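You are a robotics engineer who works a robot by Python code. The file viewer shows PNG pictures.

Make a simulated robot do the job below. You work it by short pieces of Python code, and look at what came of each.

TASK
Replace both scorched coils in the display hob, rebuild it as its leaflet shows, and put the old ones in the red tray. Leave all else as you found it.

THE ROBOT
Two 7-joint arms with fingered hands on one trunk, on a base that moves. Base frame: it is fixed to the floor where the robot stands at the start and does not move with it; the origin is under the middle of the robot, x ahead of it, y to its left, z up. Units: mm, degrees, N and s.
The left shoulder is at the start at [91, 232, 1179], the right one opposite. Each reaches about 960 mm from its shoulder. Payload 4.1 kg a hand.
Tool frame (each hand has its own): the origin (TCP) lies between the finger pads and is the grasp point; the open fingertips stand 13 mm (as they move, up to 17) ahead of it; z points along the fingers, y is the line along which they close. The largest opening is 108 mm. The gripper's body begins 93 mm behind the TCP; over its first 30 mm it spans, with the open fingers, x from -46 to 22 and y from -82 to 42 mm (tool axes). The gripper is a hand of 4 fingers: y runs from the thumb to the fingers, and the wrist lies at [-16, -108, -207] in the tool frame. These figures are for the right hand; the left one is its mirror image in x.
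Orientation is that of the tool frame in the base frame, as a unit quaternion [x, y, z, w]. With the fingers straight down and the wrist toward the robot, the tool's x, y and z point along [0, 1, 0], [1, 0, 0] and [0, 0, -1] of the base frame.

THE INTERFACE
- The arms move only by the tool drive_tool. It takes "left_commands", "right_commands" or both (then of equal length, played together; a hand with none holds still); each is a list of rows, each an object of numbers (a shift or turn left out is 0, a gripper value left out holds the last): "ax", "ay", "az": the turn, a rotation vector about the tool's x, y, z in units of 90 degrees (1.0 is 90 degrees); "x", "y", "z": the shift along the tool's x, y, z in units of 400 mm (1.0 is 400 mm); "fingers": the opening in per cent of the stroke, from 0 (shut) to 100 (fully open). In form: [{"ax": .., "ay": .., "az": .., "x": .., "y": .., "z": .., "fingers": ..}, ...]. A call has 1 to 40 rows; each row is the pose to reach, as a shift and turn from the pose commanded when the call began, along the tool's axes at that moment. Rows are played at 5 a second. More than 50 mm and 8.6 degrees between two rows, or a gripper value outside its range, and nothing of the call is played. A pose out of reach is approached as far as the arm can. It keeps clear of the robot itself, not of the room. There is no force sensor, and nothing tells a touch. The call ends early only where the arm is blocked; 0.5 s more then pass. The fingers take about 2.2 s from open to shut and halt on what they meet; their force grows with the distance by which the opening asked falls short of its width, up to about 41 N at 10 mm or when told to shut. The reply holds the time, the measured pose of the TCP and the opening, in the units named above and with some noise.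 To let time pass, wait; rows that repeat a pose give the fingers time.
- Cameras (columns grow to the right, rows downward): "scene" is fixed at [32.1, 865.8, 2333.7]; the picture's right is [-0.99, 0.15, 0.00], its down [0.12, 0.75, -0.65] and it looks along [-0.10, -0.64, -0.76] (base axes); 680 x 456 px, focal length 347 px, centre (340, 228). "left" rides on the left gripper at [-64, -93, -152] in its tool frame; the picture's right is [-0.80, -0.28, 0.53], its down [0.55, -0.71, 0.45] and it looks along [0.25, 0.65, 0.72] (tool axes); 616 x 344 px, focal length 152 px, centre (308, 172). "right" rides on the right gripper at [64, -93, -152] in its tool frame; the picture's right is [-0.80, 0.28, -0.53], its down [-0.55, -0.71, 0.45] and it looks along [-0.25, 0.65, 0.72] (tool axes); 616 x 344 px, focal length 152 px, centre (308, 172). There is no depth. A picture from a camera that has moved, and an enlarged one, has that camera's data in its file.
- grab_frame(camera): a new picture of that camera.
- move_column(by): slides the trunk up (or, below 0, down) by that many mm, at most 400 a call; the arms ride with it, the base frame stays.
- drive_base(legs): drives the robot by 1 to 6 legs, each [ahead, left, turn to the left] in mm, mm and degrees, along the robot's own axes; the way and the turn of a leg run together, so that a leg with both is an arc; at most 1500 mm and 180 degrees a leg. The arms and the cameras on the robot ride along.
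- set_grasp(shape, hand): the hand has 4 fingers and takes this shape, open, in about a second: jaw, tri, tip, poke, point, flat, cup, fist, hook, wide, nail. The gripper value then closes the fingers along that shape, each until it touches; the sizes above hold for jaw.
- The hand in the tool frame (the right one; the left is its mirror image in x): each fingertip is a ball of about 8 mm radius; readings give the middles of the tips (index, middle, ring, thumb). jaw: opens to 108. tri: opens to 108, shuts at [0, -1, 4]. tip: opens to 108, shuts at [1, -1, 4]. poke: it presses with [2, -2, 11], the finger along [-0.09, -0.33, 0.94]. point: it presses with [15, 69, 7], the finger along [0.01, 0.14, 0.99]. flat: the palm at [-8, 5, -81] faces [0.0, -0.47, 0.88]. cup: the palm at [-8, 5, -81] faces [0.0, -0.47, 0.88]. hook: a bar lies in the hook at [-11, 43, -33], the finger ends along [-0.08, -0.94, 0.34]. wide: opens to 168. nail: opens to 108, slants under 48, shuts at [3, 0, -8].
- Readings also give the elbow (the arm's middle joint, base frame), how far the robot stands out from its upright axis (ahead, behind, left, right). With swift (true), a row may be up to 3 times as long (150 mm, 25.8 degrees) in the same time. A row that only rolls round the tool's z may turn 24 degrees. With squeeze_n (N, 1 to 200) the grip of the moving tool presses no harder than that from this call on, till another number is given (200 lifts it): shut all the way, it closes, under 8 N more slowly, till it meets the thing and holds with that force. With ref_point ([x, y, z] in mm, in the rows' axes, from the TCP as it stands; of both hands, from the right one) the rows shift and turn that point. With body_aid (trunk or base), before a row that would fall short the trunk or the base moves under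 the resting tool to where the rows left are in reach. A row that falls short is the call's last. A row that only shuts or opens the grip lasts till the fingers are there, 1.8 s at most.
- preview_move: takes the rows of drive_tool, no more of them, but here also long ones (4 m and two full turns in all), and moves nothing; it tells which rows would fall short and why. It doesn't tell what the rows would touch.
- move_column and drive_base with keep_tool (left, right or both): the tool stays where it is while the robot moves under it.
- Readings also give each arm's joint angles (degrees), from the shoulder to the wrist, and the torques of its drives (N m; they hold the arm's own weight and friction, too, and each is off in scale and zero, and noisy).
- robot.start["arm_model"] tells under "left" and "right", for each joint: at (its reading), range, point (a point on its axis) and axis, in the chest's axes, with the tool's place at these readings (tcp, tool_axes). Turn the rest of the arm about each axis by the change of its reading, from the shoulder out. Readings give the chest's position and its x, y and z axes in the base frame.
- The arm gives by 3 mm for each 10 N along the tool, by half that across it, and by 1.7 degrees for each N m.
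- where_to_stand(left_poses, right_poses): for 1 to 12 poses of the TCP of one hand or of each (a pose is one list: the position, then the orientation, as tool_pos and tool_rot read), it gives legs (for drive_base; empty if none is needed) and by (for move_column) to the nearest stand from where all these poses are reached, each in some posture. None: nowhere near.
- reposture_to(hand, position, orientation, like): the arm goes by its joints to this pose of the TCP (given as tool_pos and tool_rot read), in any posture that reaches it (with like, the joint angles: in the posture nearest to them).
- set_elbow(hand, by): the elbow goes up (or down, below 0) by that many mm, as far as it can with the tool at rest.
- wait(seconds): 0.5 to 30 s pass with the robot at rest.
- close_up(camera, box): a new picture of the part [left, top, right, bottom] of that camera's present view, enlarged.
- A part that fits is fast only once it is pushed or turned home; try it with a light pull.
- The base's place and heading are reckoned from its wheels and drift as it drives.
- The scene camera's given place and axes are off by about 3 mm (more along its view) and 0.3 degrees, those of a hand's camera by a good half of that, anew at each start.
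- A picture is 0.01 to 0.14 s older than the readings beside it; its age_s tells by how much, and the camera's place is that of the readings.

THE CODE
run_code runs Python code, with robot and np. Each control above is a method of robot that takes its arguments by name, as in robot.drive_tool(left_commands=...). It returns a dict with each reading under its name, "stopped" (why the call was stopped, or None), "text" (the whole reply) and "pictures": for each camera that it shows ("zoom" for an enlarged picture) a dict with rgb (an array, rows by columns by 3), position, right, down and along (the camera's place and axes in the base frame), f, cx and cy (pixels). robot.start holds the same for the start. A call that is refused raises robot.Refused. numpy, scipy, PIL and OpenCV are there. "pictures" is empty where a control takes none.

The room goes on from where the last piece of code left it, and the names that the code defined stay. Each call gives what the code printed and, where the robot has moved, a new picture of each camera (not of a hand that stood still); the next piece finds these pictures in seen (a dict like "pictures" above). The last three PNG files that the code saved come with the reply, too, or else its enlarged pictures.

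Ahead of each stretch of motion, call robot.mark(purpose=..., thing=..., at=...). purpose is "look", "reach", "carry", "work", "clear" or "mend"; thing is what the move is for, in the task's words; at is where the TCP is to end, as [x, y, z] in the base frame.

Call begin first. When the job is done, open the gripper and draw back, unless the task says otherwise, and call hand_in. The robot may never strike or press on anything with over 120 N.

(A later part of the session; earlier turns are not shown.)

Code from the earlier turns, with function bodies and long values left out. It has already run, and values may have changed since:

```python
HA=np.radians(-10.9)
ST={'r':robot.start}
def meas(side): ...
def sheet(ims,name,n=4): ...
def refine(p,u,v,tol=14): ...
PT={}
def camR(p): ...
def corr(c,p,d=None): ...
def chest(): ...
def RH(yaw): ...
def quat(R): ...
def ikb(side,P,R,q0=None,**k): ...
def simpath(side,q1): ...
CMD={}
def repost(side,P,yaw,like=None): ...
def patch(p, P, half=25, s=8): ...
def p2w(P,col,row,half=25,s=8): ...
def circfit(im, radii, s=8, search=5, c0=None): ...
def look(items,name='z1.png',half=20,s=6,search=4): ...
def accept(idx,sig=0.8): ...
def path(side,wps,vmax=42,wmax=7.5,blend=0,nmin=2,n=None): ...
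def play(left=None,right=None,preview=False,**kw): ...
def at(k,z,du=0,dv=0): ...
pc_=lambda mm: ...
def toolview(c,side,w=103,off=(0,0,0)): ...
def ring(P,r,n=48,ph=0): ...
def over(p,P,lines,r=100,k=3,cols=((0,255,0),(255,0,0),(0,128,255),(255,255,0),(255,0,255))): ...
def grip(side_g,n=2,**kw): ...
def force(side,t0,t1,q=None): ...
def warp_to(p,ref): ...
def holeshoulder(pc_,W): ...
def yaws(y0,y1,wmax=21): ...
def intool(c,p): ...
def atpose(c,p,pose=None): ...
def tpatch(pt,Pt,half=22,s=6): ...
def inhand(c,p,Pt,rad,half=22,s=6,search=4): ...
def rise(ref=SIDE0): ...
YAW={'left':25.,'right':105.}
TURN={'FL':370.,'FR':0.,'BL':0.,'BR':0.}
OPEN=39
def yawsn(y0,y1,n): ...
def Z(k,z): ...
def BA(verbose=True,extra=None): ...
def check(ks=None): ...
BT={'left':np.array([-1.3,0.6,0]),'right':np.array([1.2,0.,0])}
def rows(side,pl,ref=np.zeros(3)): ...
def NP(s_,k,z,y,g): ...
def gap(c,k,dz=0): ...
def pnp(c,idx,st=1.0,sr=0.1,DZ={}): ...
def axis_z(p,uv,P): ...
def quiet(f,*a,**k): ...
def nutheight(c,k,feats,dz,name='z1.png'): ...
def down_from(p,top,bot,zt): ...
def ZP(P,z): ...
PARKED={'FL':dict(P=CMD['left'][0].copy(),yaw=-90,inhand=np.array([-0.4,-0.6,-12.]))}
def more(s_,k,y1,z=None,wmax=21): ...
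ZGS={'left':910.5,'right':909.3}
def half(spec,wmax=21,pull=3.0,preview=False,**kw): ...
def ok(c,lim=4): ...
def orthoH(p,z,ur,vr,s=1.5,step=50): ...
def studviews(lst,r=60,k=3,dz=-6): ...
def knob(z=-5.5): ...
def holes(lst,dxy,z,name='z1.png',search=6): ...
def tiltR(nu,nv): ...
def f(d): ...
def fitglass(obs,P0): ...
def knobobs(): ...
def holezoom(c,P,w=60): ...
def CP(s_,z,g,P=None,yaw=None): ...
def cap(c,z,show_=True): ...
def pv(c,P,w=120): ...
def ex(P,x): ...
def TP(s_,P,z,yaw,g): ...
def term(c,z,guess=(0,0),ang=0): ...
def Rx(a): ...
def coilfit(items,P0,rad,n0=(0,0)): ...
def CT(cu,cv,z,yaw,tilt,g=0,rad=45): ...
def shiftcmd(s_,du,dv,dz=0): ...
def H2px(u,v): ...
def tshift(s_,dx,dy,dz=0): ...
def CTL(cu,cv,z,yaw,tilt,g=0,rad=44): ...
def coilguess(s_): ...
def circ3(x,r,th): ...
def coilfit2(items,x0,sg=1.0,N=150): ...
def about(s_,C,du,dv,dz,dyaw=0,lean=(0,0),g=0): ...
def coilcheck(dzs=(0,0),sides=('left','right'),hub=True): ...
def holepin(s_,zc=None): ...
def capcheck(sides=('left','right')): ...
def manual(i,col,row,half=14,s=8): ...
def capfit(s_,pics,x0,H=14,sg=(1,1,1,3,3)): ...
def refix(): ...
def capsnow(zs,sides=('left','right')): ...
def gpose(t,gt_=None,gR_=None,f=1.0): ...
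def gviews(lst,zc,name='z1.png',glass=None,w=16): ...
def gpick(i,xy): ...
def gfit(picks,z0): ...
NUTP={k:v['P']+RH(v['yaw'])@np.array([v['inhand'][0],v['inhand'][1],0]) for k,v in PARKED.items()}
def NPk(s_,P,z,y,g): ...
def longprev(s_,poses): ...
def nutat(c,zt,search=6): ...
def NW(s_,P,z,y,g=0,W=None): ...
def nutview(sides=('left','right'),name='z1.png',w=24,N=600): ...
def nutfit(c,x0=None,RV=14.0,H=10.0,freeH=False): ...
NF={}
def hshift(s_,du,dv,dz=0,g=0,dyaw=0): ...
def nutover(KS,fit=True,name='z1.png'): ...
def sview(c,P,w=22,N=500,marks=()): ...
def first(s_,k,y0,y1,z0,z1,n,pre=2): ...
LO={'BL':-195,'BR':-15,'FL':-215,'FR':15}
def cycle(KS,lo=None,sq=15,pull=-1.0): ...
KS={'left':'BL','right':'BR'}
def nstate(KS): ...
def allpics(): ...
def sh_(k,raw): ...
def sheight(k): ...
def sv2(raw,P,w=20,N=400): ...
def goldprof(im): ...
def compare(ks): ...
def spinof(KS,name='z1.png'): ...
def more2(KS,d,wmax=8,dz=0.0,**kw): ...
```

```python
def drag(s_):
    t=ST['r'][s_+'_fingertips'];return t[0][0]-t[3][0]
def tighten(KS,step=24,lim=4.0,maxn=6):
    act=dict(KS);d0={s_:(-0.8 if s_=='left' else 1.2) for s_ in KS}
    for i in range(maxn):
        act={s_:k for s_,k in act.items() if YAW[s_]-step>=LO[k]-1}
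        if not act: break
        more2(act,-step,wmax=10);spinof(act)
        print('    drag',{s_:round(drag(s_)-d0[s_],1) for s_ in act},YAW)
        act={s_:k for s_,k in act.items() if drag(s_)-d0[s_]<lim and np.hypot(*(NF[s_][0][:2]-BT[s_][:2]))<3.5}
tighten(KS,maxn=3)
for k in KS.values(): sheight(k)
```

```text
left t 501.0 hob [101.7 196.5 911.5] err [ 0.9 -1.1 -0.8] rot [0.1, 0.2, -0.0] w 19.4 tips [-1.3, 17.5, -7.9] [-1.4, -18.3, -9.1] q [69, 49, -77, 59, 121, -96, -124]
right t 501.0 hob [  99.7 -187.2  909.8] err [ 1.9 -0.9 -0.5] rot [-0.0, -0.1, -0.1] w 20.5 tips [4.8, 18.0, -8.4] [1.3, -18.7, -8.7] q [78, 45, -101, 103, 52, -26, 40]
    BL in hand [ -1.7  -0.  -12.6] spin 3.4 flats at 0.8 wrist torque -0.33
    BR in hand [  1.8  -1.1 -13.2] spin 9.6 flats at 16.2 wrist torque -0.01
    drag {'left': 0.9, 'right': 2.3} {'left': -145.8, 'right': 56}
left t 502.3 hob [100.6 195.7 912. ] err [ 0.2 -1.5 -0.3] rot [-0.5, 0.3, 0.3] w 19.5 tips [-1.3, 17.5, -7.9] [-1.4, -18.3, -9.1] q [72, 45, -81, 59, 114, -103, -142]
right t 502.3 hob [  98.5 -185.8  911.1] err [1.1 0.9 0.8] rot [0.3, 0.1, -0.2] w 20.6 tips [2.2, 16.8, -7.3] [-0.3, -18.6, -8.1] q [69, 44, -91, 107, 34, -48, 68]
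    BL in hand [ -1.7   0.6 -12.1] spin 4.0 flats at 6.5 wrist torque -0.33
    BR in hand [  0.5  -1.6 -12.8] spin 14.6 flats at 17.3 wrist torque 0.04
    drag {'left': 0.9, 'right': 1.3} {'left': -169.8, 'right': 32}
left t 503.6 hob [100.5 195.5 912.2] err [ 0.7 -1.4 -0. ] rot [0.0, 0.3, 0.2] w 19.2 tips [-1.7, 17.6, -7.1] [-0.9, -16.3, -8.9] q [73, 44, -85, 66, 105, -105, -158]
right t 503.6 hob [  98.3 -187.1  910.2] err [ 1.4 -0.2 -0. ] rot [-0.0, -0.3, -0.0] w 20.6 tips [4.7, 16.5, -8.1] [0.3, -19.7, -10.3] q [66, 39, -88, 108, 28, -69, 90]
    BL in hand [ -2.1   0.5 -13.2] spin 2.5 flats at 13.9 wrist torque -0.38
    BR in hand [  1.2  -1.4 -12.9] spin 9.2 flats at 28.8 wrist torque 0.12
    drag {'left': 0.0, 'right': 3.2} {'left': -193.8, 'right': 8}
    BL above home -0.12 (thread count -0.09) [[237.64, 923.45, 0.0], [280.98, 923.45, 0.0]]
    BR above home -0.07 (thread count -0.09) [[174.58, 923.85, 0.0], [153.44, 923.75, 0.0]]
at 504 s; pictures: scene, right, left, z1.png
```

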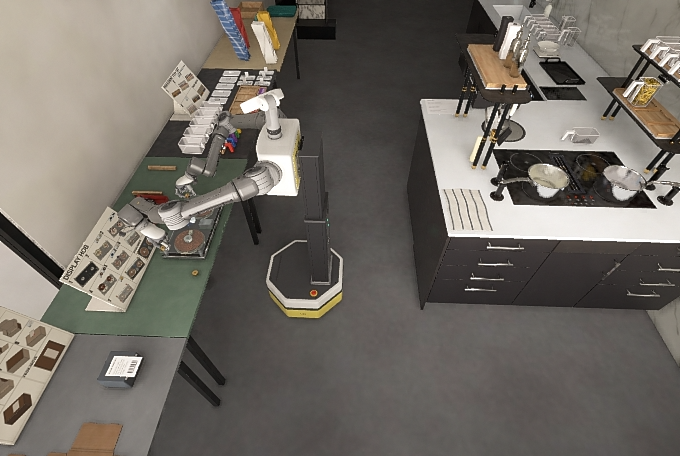

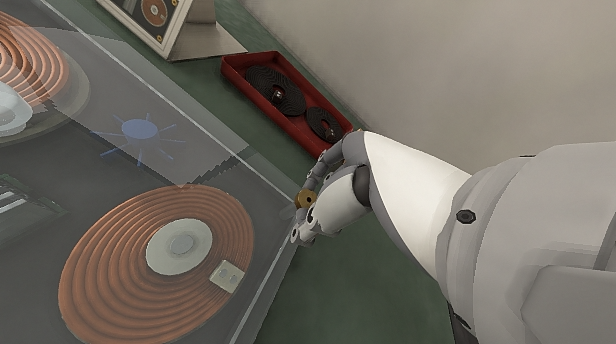

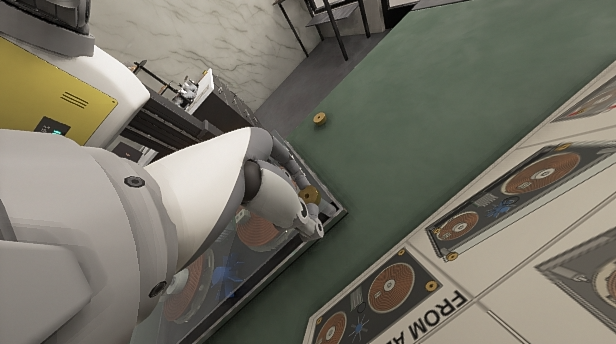

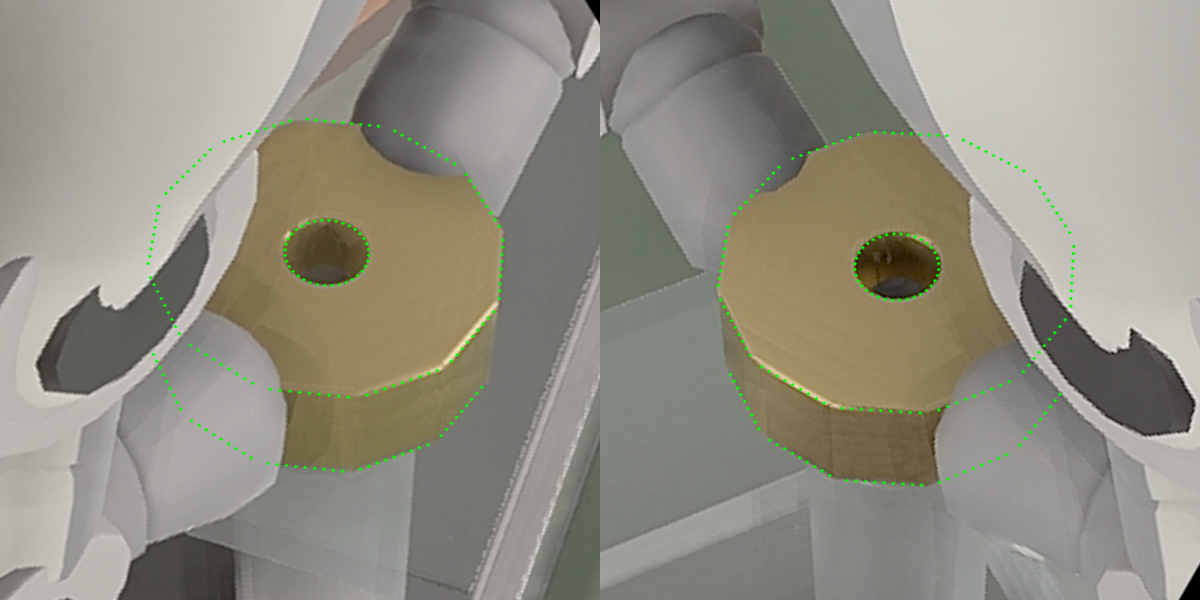

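```python
half({'left':('BL','back',-76.3),'right':('BR','turn',-15)},pull=0,wmax=21)
spinof(KS);print(drag('right'))
```

```text
left t 507.4 hob [101.1 196.7 913.6] err [ 0.5 -2.6 -0.1] rot [0.1, 0.2, 0.1] w 42.5 tips [-0.1, 28.5, -7.5] [1.3, -29.6, -8.4] q [65, 69, -82, 87, 125, -46, -64]
right t 507.4 hob [  97.3 -186.7  911.3] err [0.7 0.2 1.2] rot [0.2, -0.2, 0.3] w 20.6 tips [1.7, 17.4, -8.1] [1.3, -18.0, -10.4] q [64, 33, -85, 105, 30, -86, 107]
{'FL': 1570.0, 'FR': 1590.0, 'BL': -32.0, 'BR': -55}
    BL in hand [ -0.3  -2.4 -10.8] spin 0.8 flats at 13.0 wrist torque -0.22
    BR in hand [ -0.3  -0.2 -11.9] spin 11.9 flats at 3.4 wrist torque 0.01
0.3999999999999999
at 507 s; pictures: scene, right, left, z1.png
```

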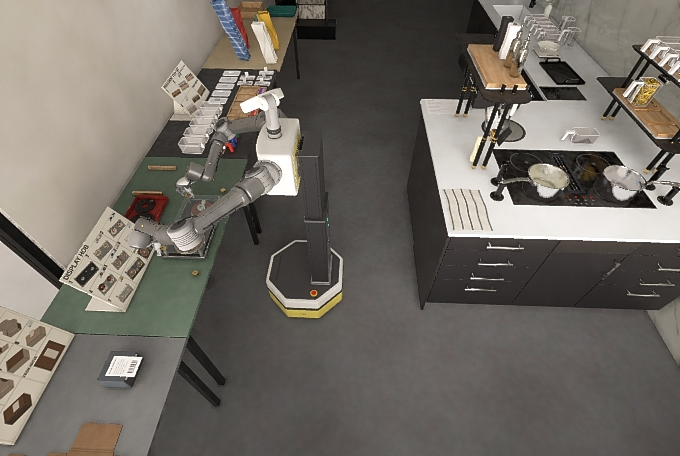

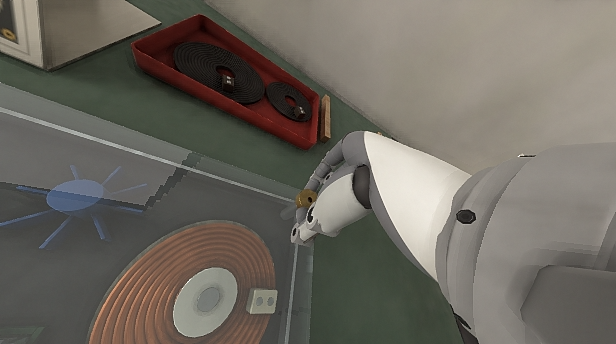

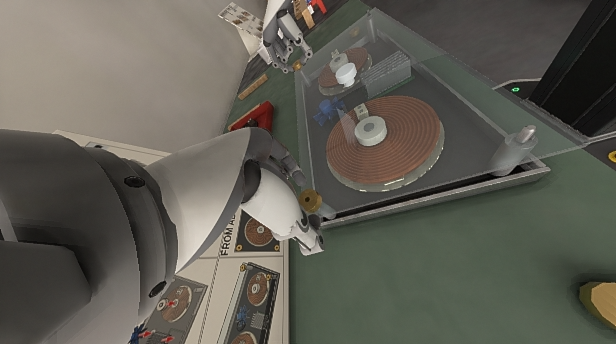

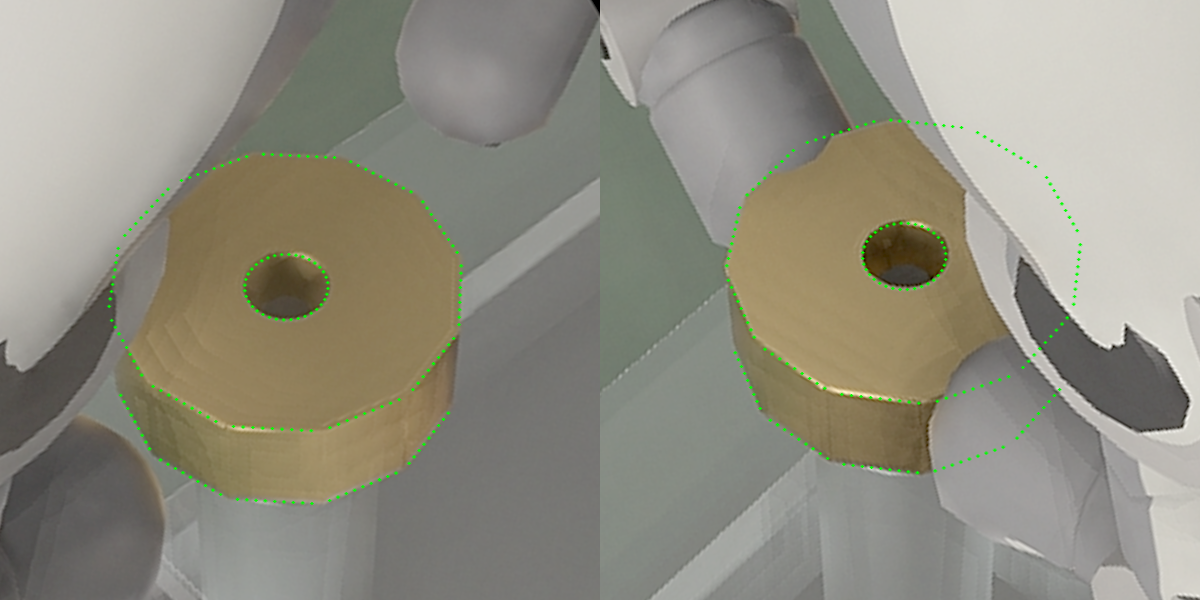

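```python
half({'left':('BL','turn',-76.3-36),'right':('BR','back',123)},pull=0,wmax=21,squeeze_n=25)
spinof(KS);print(drag('left'))
```

```text
left t 511.8 hob [ 97.  199.6 912.7] err [-4.   1.2  0.6] rot [-0.1, 0.2, 0.2] w 19.9 tips [-3.7, 17.0, -8.0] [0.1, -19.2, -8.3] q [66, 59, -75, 70, 128, -76, -97]
right t 511.8 hob [  97.5 -184.2  910. ] err [-0.3  0.8 -1.6] rot [0.1, -0.1, -0.1] w 42.0 tips [1.6, 28.3, -7.7] [-0.8, -29.3, -8.9] q [75, 31, -78, 71, 121, -69, -81]
{'FL': 1570.0, 'FR': 1590.0, 'BL': -68.0, 'BR': -55}
    BL in hand [  3.8   0.5 -11. ] spin -7.1 flats at 15.0 wrist torque -0.92
    BR in hand [  0.1  -2.4 -11.5] spin 1.7 flats at 1.3 wrist torque 0.01
-3.8000000000000003
at 512 s; pictures: scene, right, left, z1.png
```

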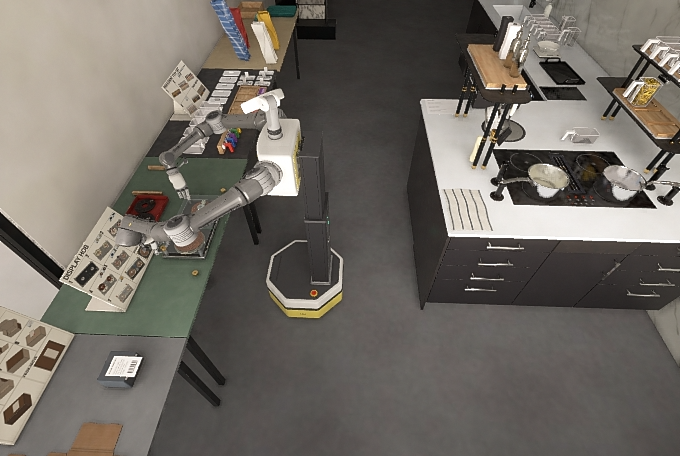

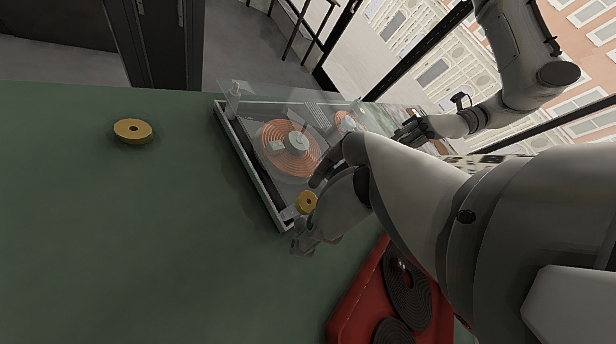

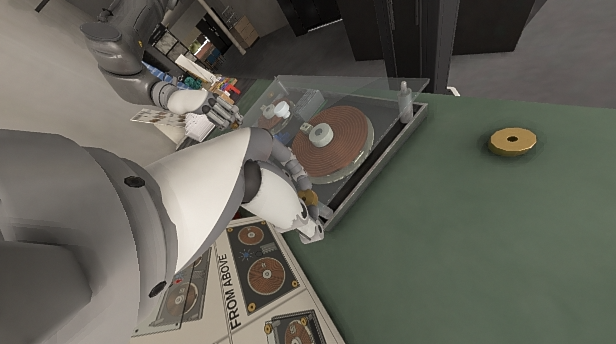

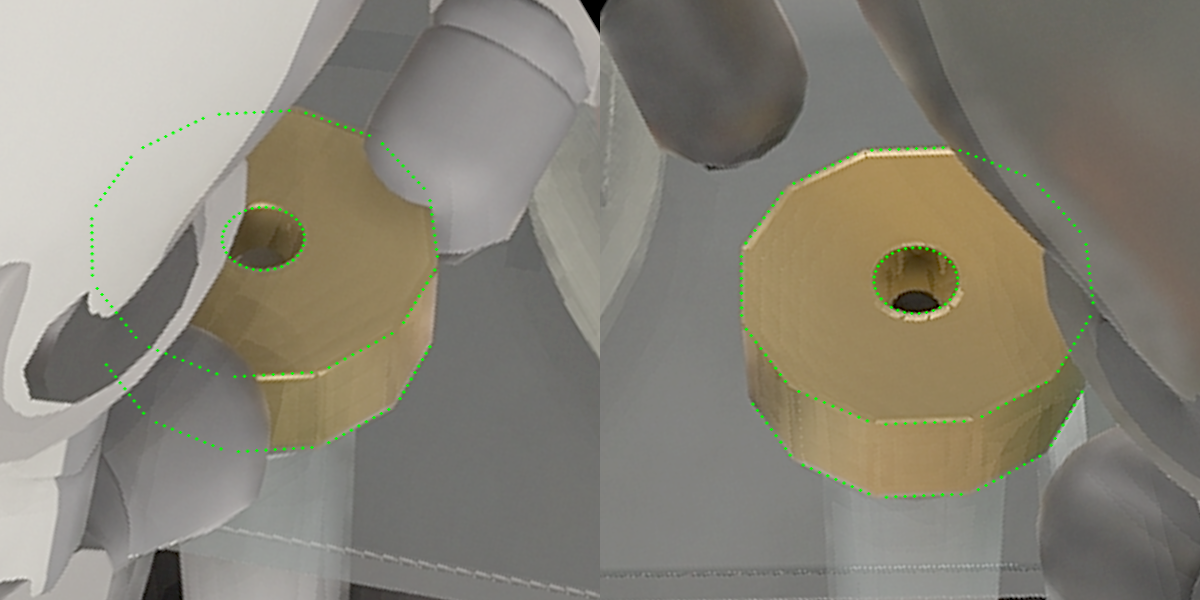

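```python
BT={'left':np.array([-2.0,0.3,0]),'right':np.array([2.0,-0.5,0])}
zl=CMD['left'][0][2];zr=ZGS['right']+TURN['BR']/360
pl=[NP('left','BL',zl,YAW['left'],0)]*4+[NP('left','BL',zl,y,0) for y in yawsn(YAW['left'],YAW['left']-14,3)]
pr=[NP('right','BR',zr,123,OPEN)]+[NP('right','BR',zr,123,0)]*3+[NP('right','BR',zr,y,0) for y in yawsn(123,99,3)]
play(left=pl,right=pr,squeeze_n=25)
YAW['left']-=14;TURN['BL']-=14;YAW['right']=99;TURN['BR']-=24
spinof(KS);print(drag('left'),drag('right'))
```

```text
left t 514.9 hob [ 97.  198.9 913. ] err [-4.3  1.5  0.9] rot [0.2, 0.7, 0.2] w 19.8 tips [-3.7, 17.0, -8.0] [0.1, -19.2, -8.3] q [68, 54, -76, 64, 126, -86, -109]
right t 514.9 hob [  98.1 -184.3  910.3] err [-0.6  0.6  0.2] rot [-0.0, 0.1, 0.2] w 20.0 tips [1.4, 16.0, -8.1] [0.1, -19.9, -9.1] q [76, 38, -85, 84, 116, -48, -55]
    BL in hand [  3.4   0.4 -11.6] spin -7.2 flats at 1.0 wrist torque -1.05
    BR in hand [  1.6  -2.7 -13.1] spin -0.6 flats at 9.8 wrist torque 0.23
-3.8000000000000003 1.2999999999999998
at 515 s; pictures: scene, right, left, z1.png
```

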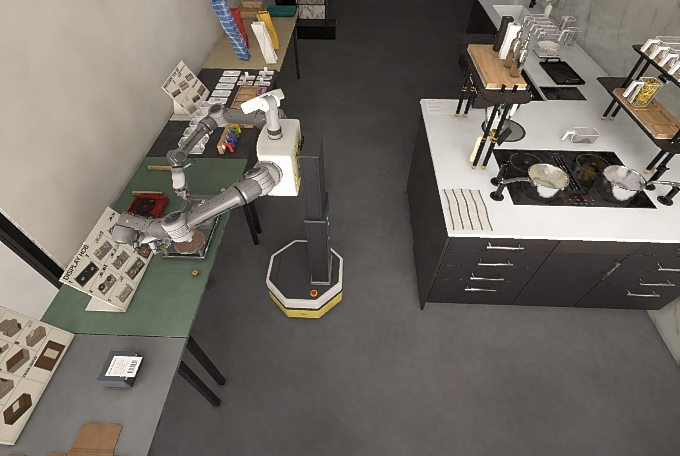

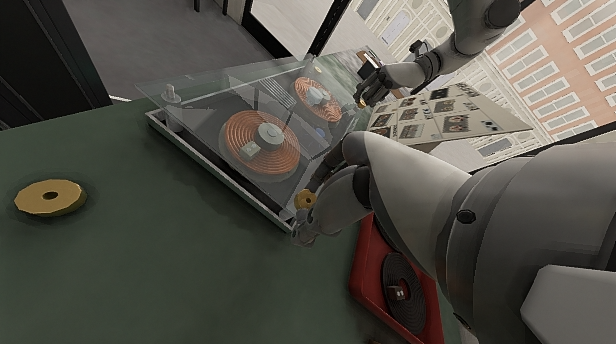

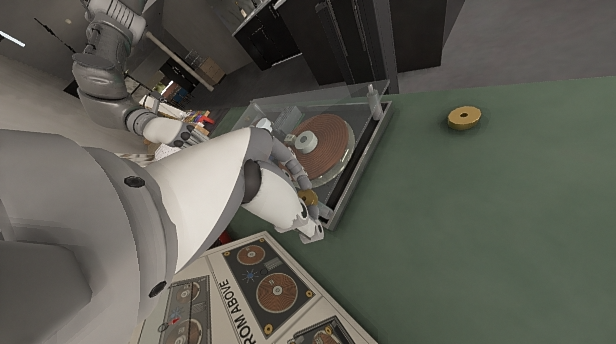

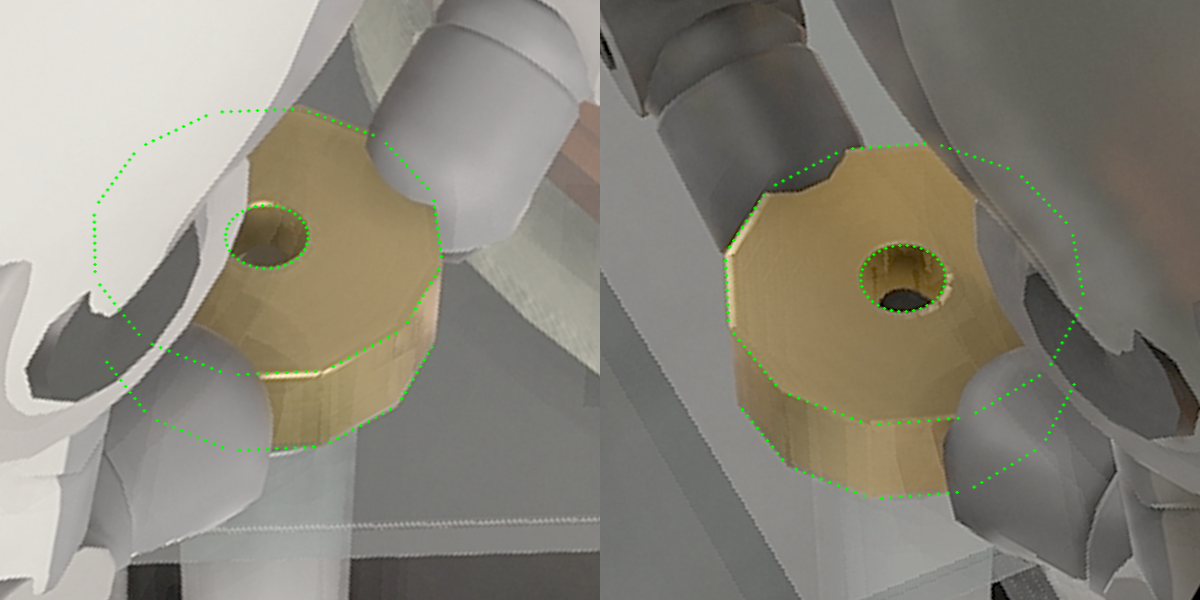

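```python
def tighten(KS,step=20,maxn=6):
    act=dict(KS);prev={s_:(NF[s_][0].copy(),drag(s_)) for s_ in KS};done=[]
    for i in range(maxn):
        act={s_:k for s_,k in act.items() if YAW[s_]-step>=LO[k]-1}
        if not act: break
        quiet(more2,act,-step,wmax=10);spinof(act)
        for s_ in list(act):
            x0,d0=prev[s_];x=NF[s_][0];lag=(x0[5]-x[5]+7)%30-7;dd=drag(s_)-d0;sh=np.hypot(*(x[:2]-x0[:2]))
            print('      ',s_,'yaw',YAW[s_],'lag %.1f drag %.1f shift %.1f'%(lag,dd,sh),ST['r'][s_+'_grip_width']);prev[s_]=(x.copy(),drag(s_))
            if lag>7 or dd>4 or sh>3: done.append(s_);del act[s_]
    return done
print(tighten(KS,maxn=3))
for k in KS.values(): sheight(k)
```

```text
BL in hand [  3.2   0.9 -10.9] spin 20.5 flats at 13.5 wrist torque -0.89
    BR in hand [  1.6  -2.6 -13. ] spin -4.5 flats at 24.1 wrist torque 0.16
       left yaw -146.3 lag 2.4 drag 1.7 shift 0.5 20.2
       right yaw 79 lag 3.9 drag 0.0 shift 0.2 20.1
    BL in hand [  1.   -0.1 -11.8] spin 11.1 flats at 2.7 wrist torque -0.64
    BR in hand [  1.9  -2.9 -12.9] spin -10.8 flats at 10.6 wrist torque 0.38
       left yaw -166.3 lag 9.4 drag 0.0 shift 2.4 20.3
       right yaw 59 lag 6.2 drag 1.5 shift 0.5 20.0
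    BR in hand [  6.3  -2.5 -13.3] spin 4.3 flats at 4.6 wrist torque 0.34
       right yaw 39 lag 14.9 drag -0.1 shift 4.4 20.0
['left', 'right']
    BL above home -0.25 (thread count -0.34) [[289.37, 923.35, 0.0], [278.53, 923.3, 0.0]]
    BR above home -0.17 (thread count -0.39) [[254.02, 923.65, 0.0], [247.82, 923.75, 0.0]]
at 519 s; pictures: scene, right, left, z1.png
```

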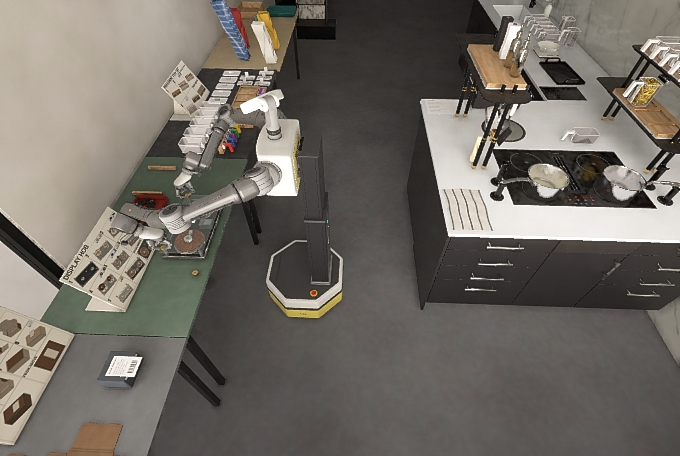

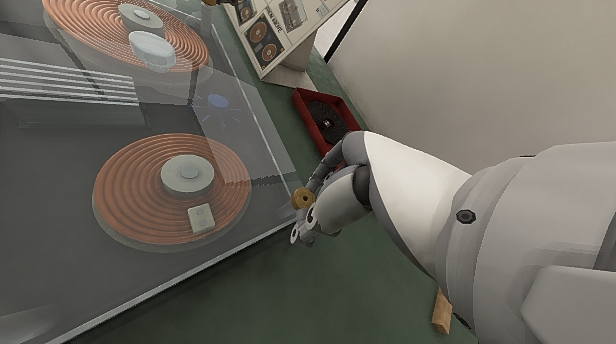

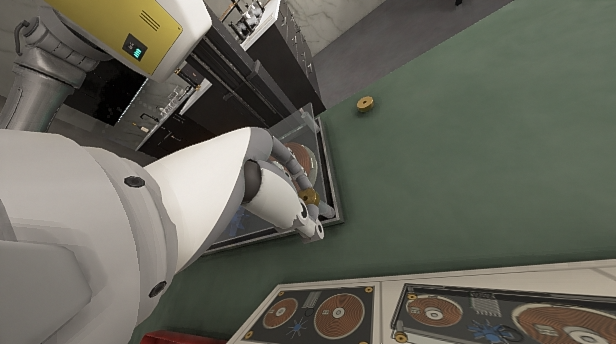

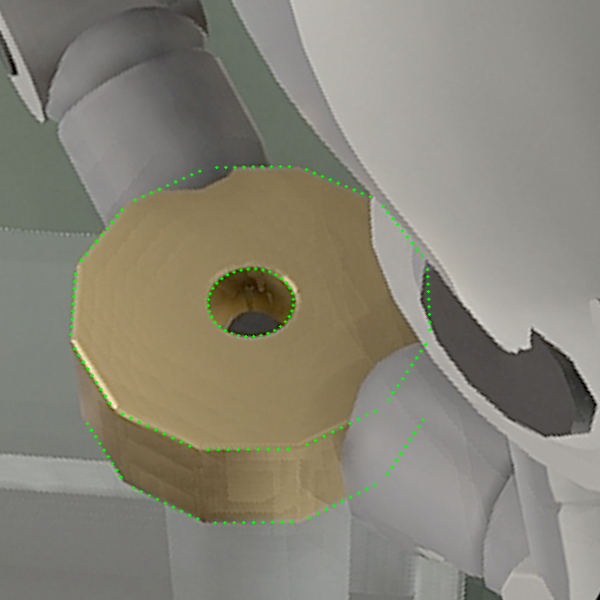

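```python
prevL=NF['left'][0].copy()
TURN['BL']=TURN['BR']=-60
zl=CMD['left'][0][2];zr=ZGS['right']+TURN['BR']/360
pl=[NP('left','BL',zl,y,0) for y in yawsn(YAW['left'],YAW['left']-20,4)]
pr=[NP('right','BR',zr,39,0)]+[NP('right','BR',zr,39,OPEN)]*3+[NP('right','BR',zr+.5,y,OPEN) for y in yawsn(39,124.6,6)]
play(left=pl,right=pr);YAW['left']-=20;YAW['right']=124.6
spinof(KS);print(drag('left'))
```

```text
left t 521.3 hob [100.  195.9 913.2] err [ 0.3 -0.4  1.2] rot [0.2, 0.2, 0.5] w 20.3 tips [-6.6, 17.9, -9.1] [-0.5, -18.3, -8.7] q [72, 45, -83, 64, 108, -105, -152]
right t 521.3 hob [  99.1 -183.2  911.4] err [0.9 1.  0.8] rot [0.2, 0.2, -0.0] w 43.0 tips [0.2, 28.7, -8.8] [-0.8, -29.2, -9.5] q [74, 30, -77, 70, 120, -71, -82]
    BL in hand [ -3.1   0.  -12.5] spin 6.1 flats at 18.1 wrist torque -0.71
    BR in hand [  1.7  -1.8 -12.1] spin -0.4 flats at 5.0 wrist torque -0.11
-6.1
at 521 s; pictures: scene, right, left, z1.png
```

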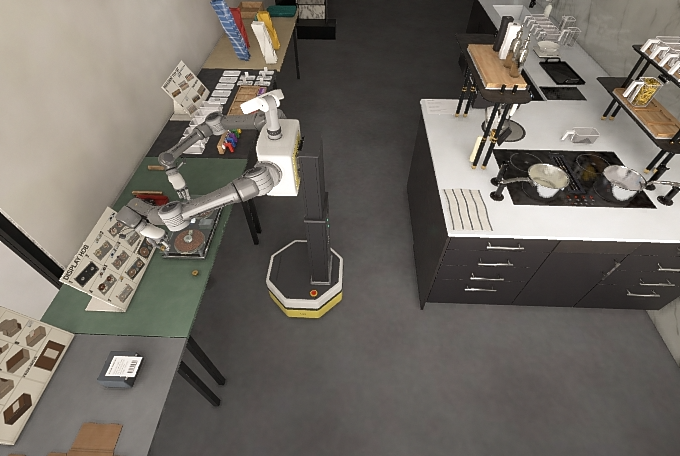

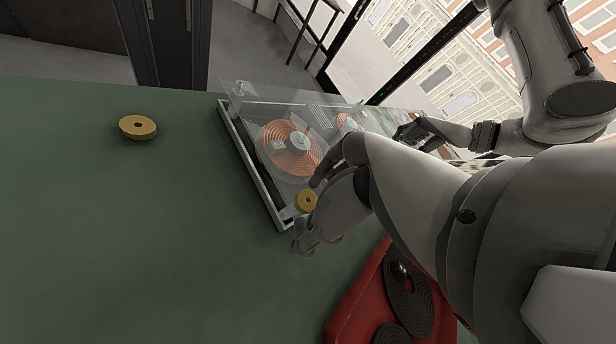

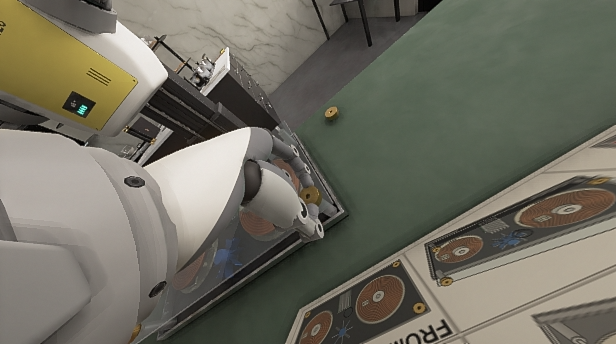

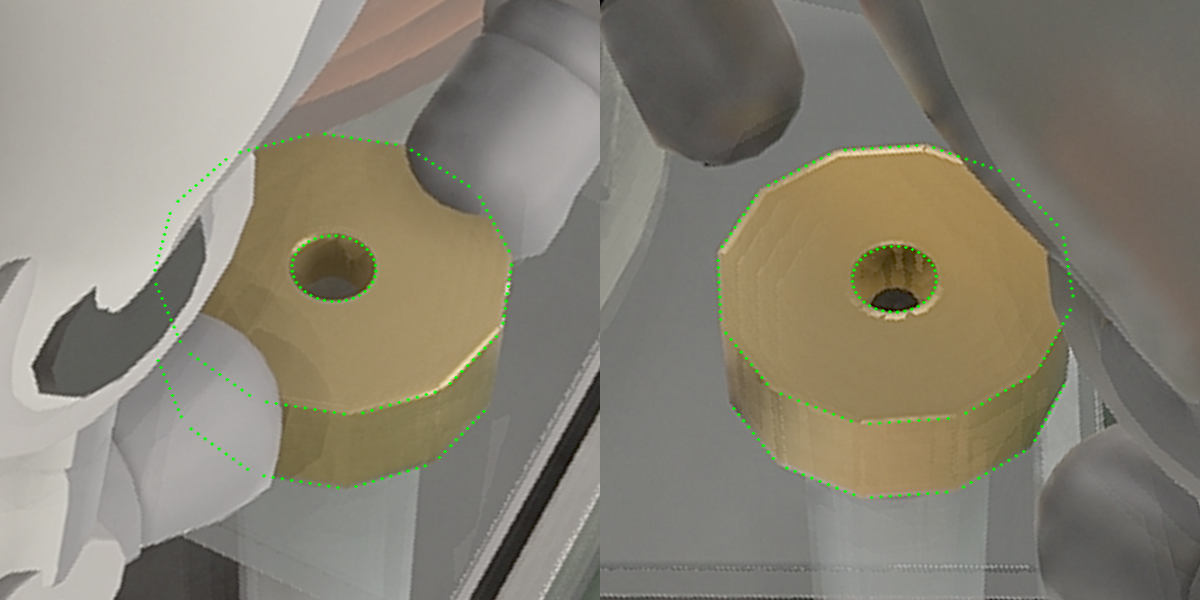

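```python
zl=CMD['left'][0][2];zr=ZGS['right']+TURN['BR']/360;y0=YAW['left'];y1=-71.9
BT={'left':np.array([-1.8,0.3,0]),'right':np.array([1.5,-1.0,0])}
pl=[NP('left','BL',zl,y0,0)]+[NP('left','BL',zl,y0,OPEN)]*3+[NP('left','BL',zl+.3,y,OPEN) for y in yawsn(y0,y1,7)]
pr=[NP('right','BR',zr,124.6,OPEN)]+[NP('right','BR',zr,124.6,0)]*3+[NP('right','BR',zr,y,0) for y in yawsn(124.6,99.6,7)]
play(left=pl,right=pr,squeeze_n=28);YAW['left']=y1;YAW['right']=99.6
spinof(KS);print(drag('right'))
for k in KS.values(): sheight(k)
```

```text
left t 525.4 hob [100.8 198.  912.4] err [-0.4 -1.2  0.1] rot [-0.2, 0.3, -0.1] w 42.6 tips [0.1, 29.4, -9.0] [1.7, -29.9, -9.0] q [66, 70, -83, 90, 124, -42, -59]
right t 525.4 hob [ 100.6 -184.5  909.8] err [ 2.5 -0.1 -0.3] rot [0.2, 0.3, 0.6] w 20.9 tips [5.1, 16.9, -8.0] [0.0, -19.0, -9.1] q [74, 38, -81, 83, 114, -51, -55]
    BL in hand [ -1.3  -2.1 -11.9] spin 2.3 flats at 15.8 wrist torque -0.13
    BR in hand [  3.2  -2.4 -13.7] spin 7.2 flats at 3.0 wrist torque 0.23
5.1
    BL above home -0.42 (thread count -0.17) [[151.37, 923.35, 0.0], [102.66, 922.95, 0.25]]
    BR above home -0.25 (thread count -0.17) [[187.01, 923.55, -0.75], [182.33, 923.7, -0.75]]
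at 525 s; pictures: scene, right, left, z1.png
```

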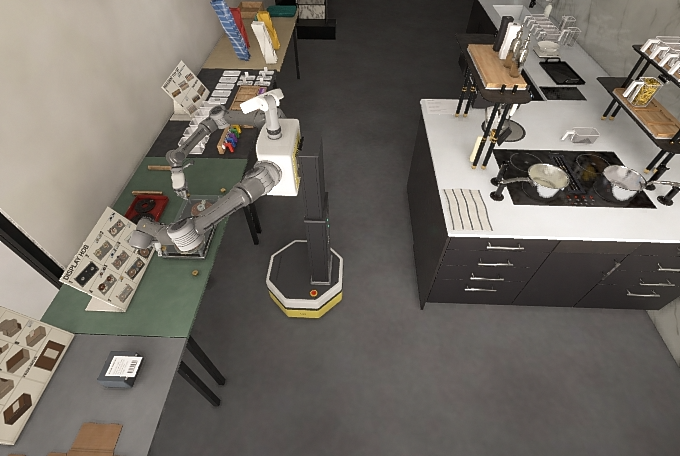

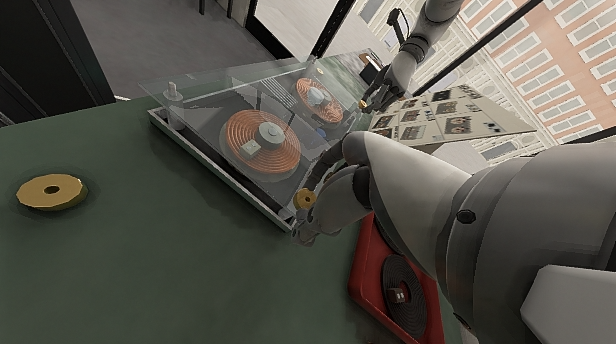

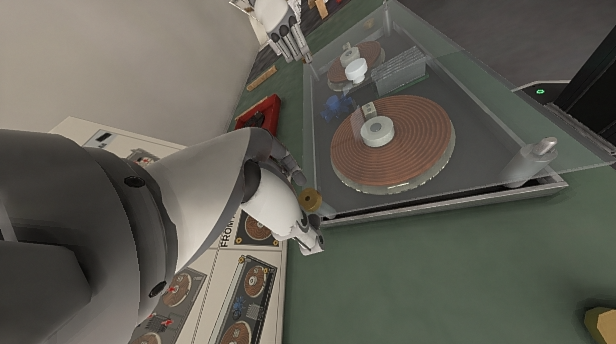

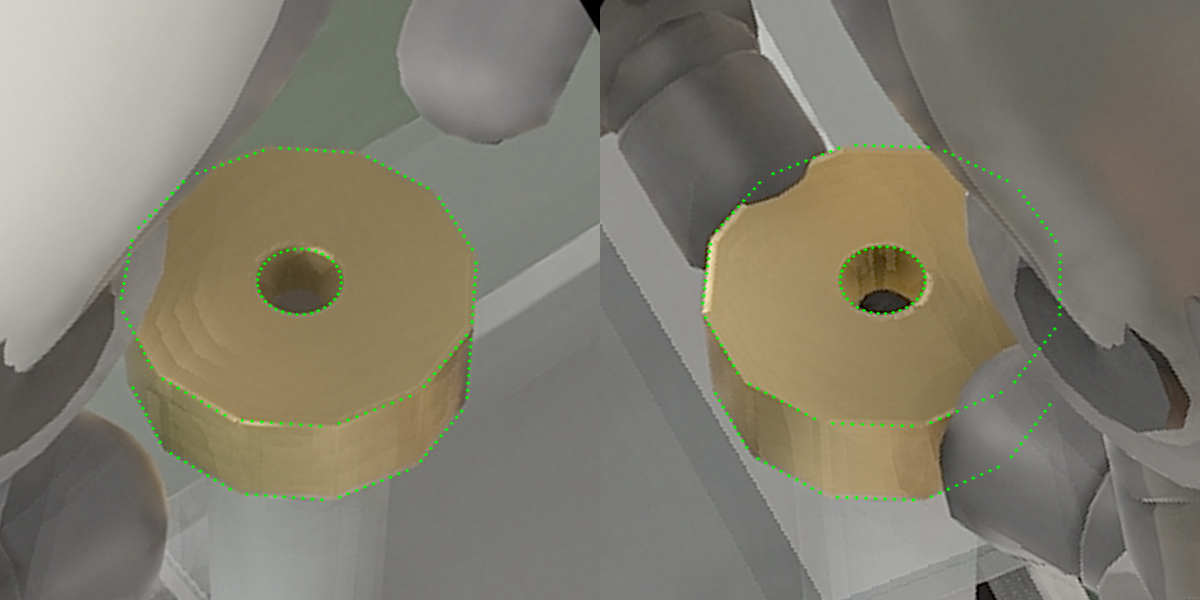

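```python
zl=CMD['left'][0][2]-.5;y0=-74.2
BT['left']=np.array([-1.8,-0.7,0])
pl=[NP('left','BL',zl,y0,OPEN)]+[NP('left','BL',zl,y0,0)]*3+[NP('left','BL',zl,y,0) for y in yawsn(y0,y0-25,5)]
pr=[(CMD['right'][0],CMD['right'][1],g) for g in (0,OPEN,OPEN,OPEN)]
play(left=pl,right=pr,squeeze_n=28);YAW['left']=y0-25
spinof(KS);print(drag('left'))
for k in KS.values(): sheight(k)
```

```text
left t 528.7 hob [101.  196.8 910.6] err [-0.2 -0.6 -1.2] rot [-0.1, 0.2, 0.9] w 21.1 tips [-2.4, 15.3, -7.9] [0.0, -18.8, -9.7] q [64, 62, -76, 76, 128, -66, -86]
right t 528.7 hob [  99.3 -182.7  910.9] err [1.2 1.7 0.8] rot [0.2, 0.2, 0.2] w 41.5 tips [0.0, 28.9, -7.5] [-1.2, -29.8, -9.1] q [74, 38, -81, 84, 113, -50, -55]
    BL in hand [ -1.4  -1.5 -13.5] spin 3.5 flats at 18.2 wrist torque -0.45
    BR in hand [  2.4  -2.9 -12.2] spin 5.1 flats at 4.7 wrist torque -0.19
-2.4
    BL above home -0.32 (thread count -0.17) [[180.69, 923.35, 0.0], [161.23, 923.15, 0.25]]
    BR above home -0.17 (thread count -0.17) [[255.46, 923.65, 0.0], [253.29, 923.75, 0.0]]
at 529 s; pictures: scene, right, left, z1.png
```

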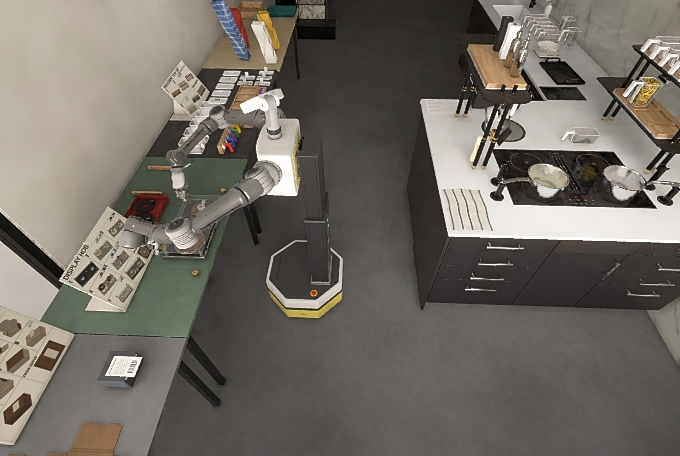

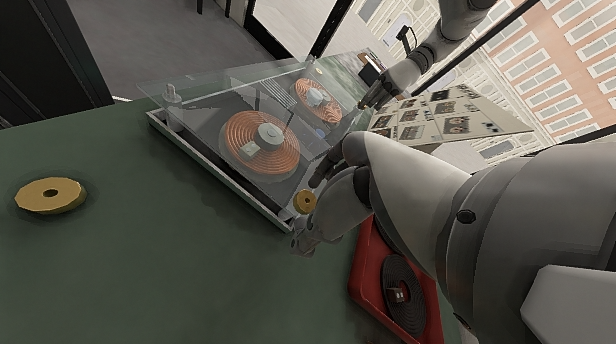

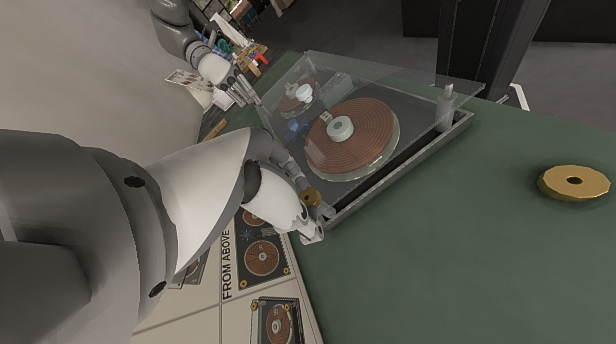

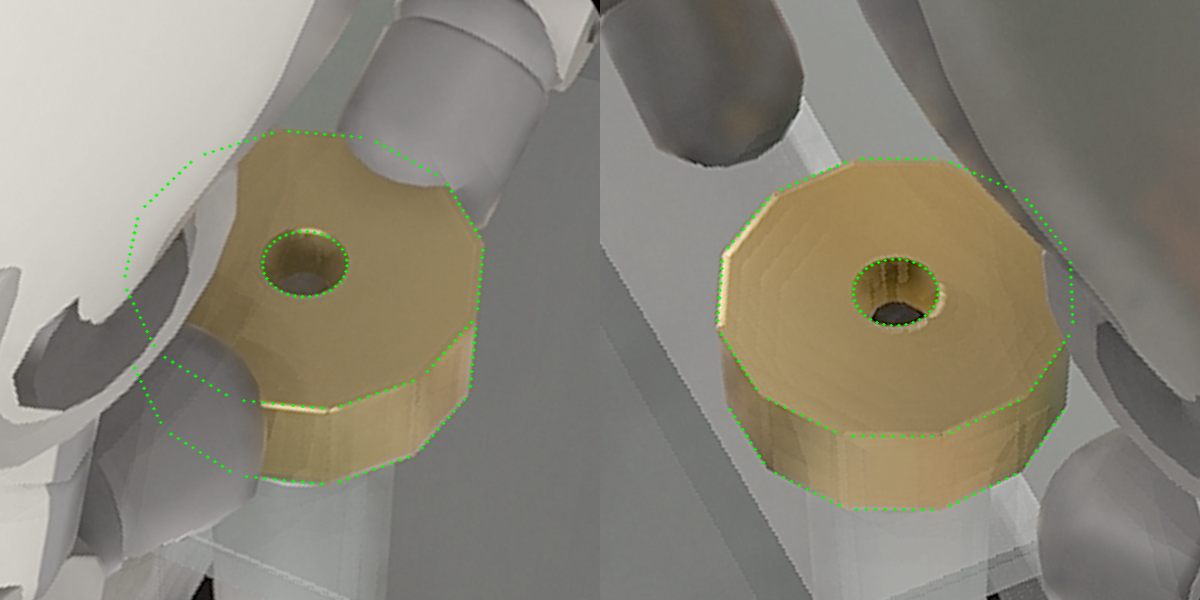

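```python
more2({'left':'BL'},-13,wmax=6);spinof({'left':'BL'});print(drag('left'))
```

```text
left t 530.0 hob [ 99.5 195.8 911.2] err [-1.5 -1.2 -0.6] rot [-0.5, 0.3, 1.1] w 21.4 tips [-2.3, 17.3, -8.1] [-0.3, -19.5, -9.9] q [66, 59, -76, 70, 129, -75, -97]
    BL in hand [ -0.7  -1.5 -13.6] spin -6.1 flats at 15.0 wrist torque -0.73
-1.9999999999999998
at 530 s; pictures: scene, left, z1.png
```

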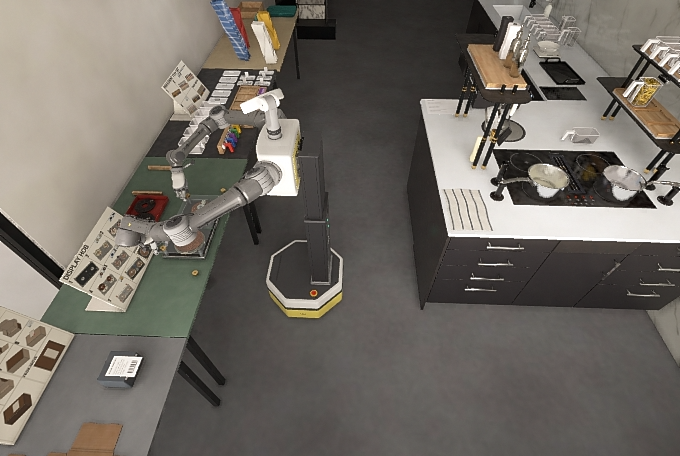

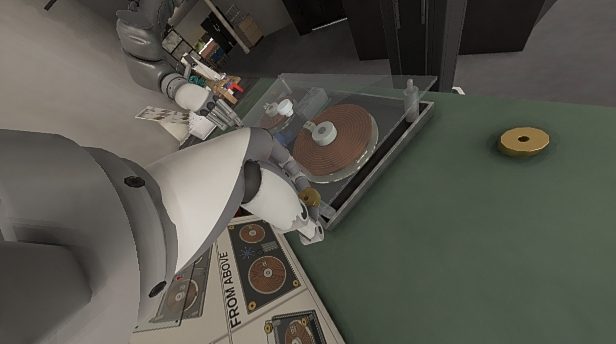

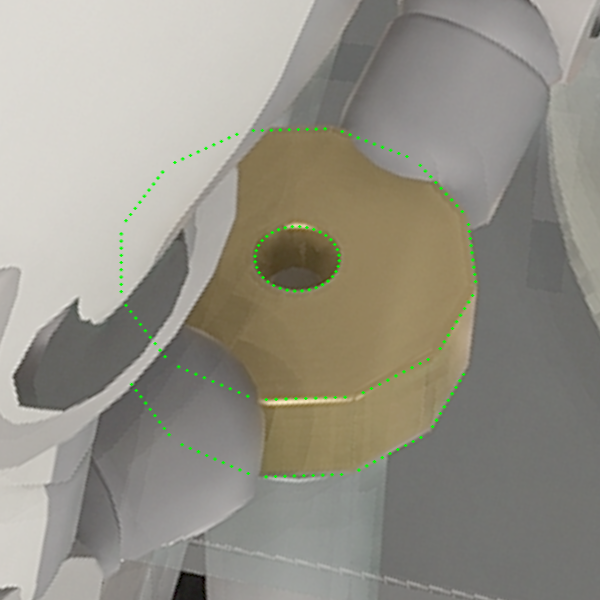

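```python
robot.mark(purpose='clear',thing='back thumb nuts',at=[float(x) for x in ZP(CMD['left'][0],945)])
play(left=[(CMD['left'][0],CMD['left'][1],g) for g in (0,OPEN,OPEN,OPEN)])
BT={'left':np.array([-1.6,0.3,0]),'right':np.array([1.5,-0.3,0])}
longprev('right',[NPk('right',PT['sBR'],945,100,39),NPk('right',NUTP['FR'],940,165,39),NPk('right',NUTP['FR'],853,180,39),NPk('right',NUTP['FR'],935,195,39),NPk('right',PT['sFR'],935,255,39),NPk('right',PT['sFR'],910,255,39),NPk('right',PT['sFR'],910,175,39),NPk('right',PT['sFR'],910,95,39),NPk('right',PT['sFR'],910,15,39)])
longprev('left',[NPk('left',PT['sBL'],945,-110,39),NPk('left',NUTP['FL'],940,-60,39),NPk('left',NUTP['FL'],853,-45,39),NPk('left',NUTP['FL'],935,-30,39),NPk('left',PT['sFL'],935,25,39),NPk('left',PT['sFL'],912,25,39),NPk('left',PT['sFL'],912,-55,39),NPk('left',PT['sFL'],912,-135,39),NPk('left',PT['sFL'],912,-215,39)])
```

```text
left t 531.9 hob [101.1 194.9 911.3] err [ 0.1 -2.1 -0.5] rot [-0.0, -0.1, 0.1] w 42.5 tips [-1.1, 28.6, -7.3] [0.5, -30.1, -7.9] q [66, 59, -76, 70, 128, -76, -98]
every row is in reach
right fingertips at the last pose, as now bent (base frame): [[541.0, -666.0, 918.0], [509.0, -680.0, 961.0], [506.0, -697.0, 970.0], [484.0, -672.0, 919.0]]
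every row is in reach
left fingertips at the last pose, as now bent (base frame): [[565.0, -273.0, 918.0], [581.0, -304.0, 962.0], [570.0, -318.0, 971.0], [605.0, -317.0, 920.0]]
at 532 s; pictures: scene, left
```

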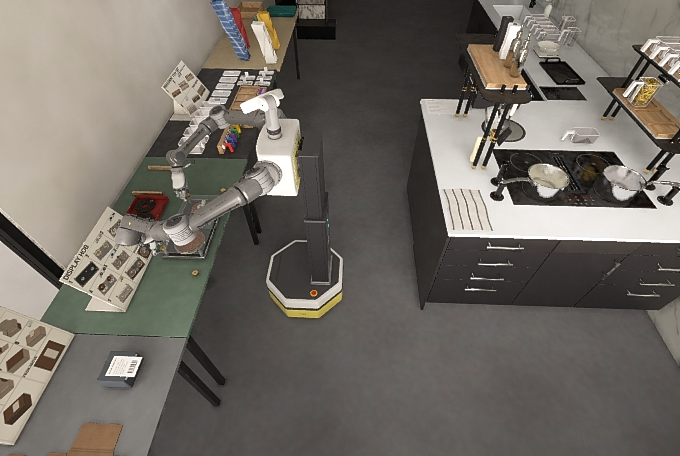

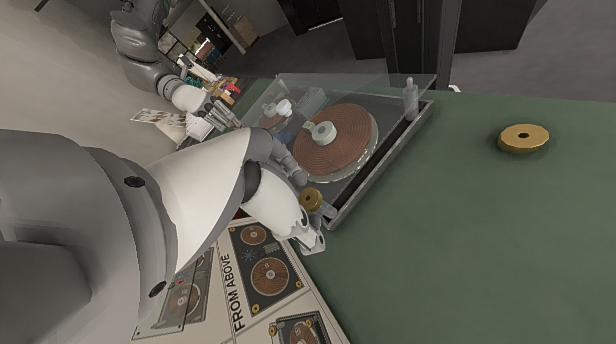

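```python
robot.mark(purpose='reach',thing='the two front thumb nuts',at=[float(x) for x in PARKED['FL']['P']])
Pl,Rl=CMD['left'];Pr,Rr=CMD['right']
pl=path('left',[(ZP(Pl,942),Rl,OPEN,14),NPk('left',NUTP['FL'],940,-68,OPEN)+(32,),NPk('left',NUTP['FL'],878,-60,OPEN)+(20,)],blend=0.8)
pr=path('right',[(ZP(Pr,941),Rr,OPEN,14),NPk('right',NUTP['FR'],940,155,OPEN)+(32,),NPk('right',NUTP['FR'],877,165,OPEN)+(20,)],blend=0.8)
print(len(pl),len(pr))
play(left=pl,right=pr)
ims=[];Wt={}
for s_,zt in (('left',866.8),('right',864.6)):
    Wt[s_],sc_,im=nutat(s_,meas(s_)[0][2]-zt);ims.append(im)
sheet(ims,'z1.png',2);print(ST['r']['left_elbow'],ST['r']['right_elbow'])
```

```text
13 14
left t 535.9 hob [-79.2 306.7 878.6] err [-0.1 -0.   0.6] rot [-0.2, -0.1, -0.2] w 42.5 tips [-1.1, 28.6, -7.3] [0.5, -30.1, -7.9] q [52, 95, -88, 113, 128, -24, -64]
right t 535.9 hob [ -68.3 -295.3  876.8] err [-0.1 -0.7 -0.2] rot [-0.2, -0.2, 0.1] w 42.0 tips [-0.1, 28.9, -6.9] [-1.2, -29.8, -9.1] q [69, 47, -84, 104, 114, -78, -102]
    left nut [-1.1 -0.3 11.8] scale 1.009 24
    right nut [ 1.4 -0.8 12.2] scale 1.005 30
[369.1, 22.2, 1332.1] [390.6, -1040.9, 1222.6]
at 536 s; pictures: scene, right, left, z1.png
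```

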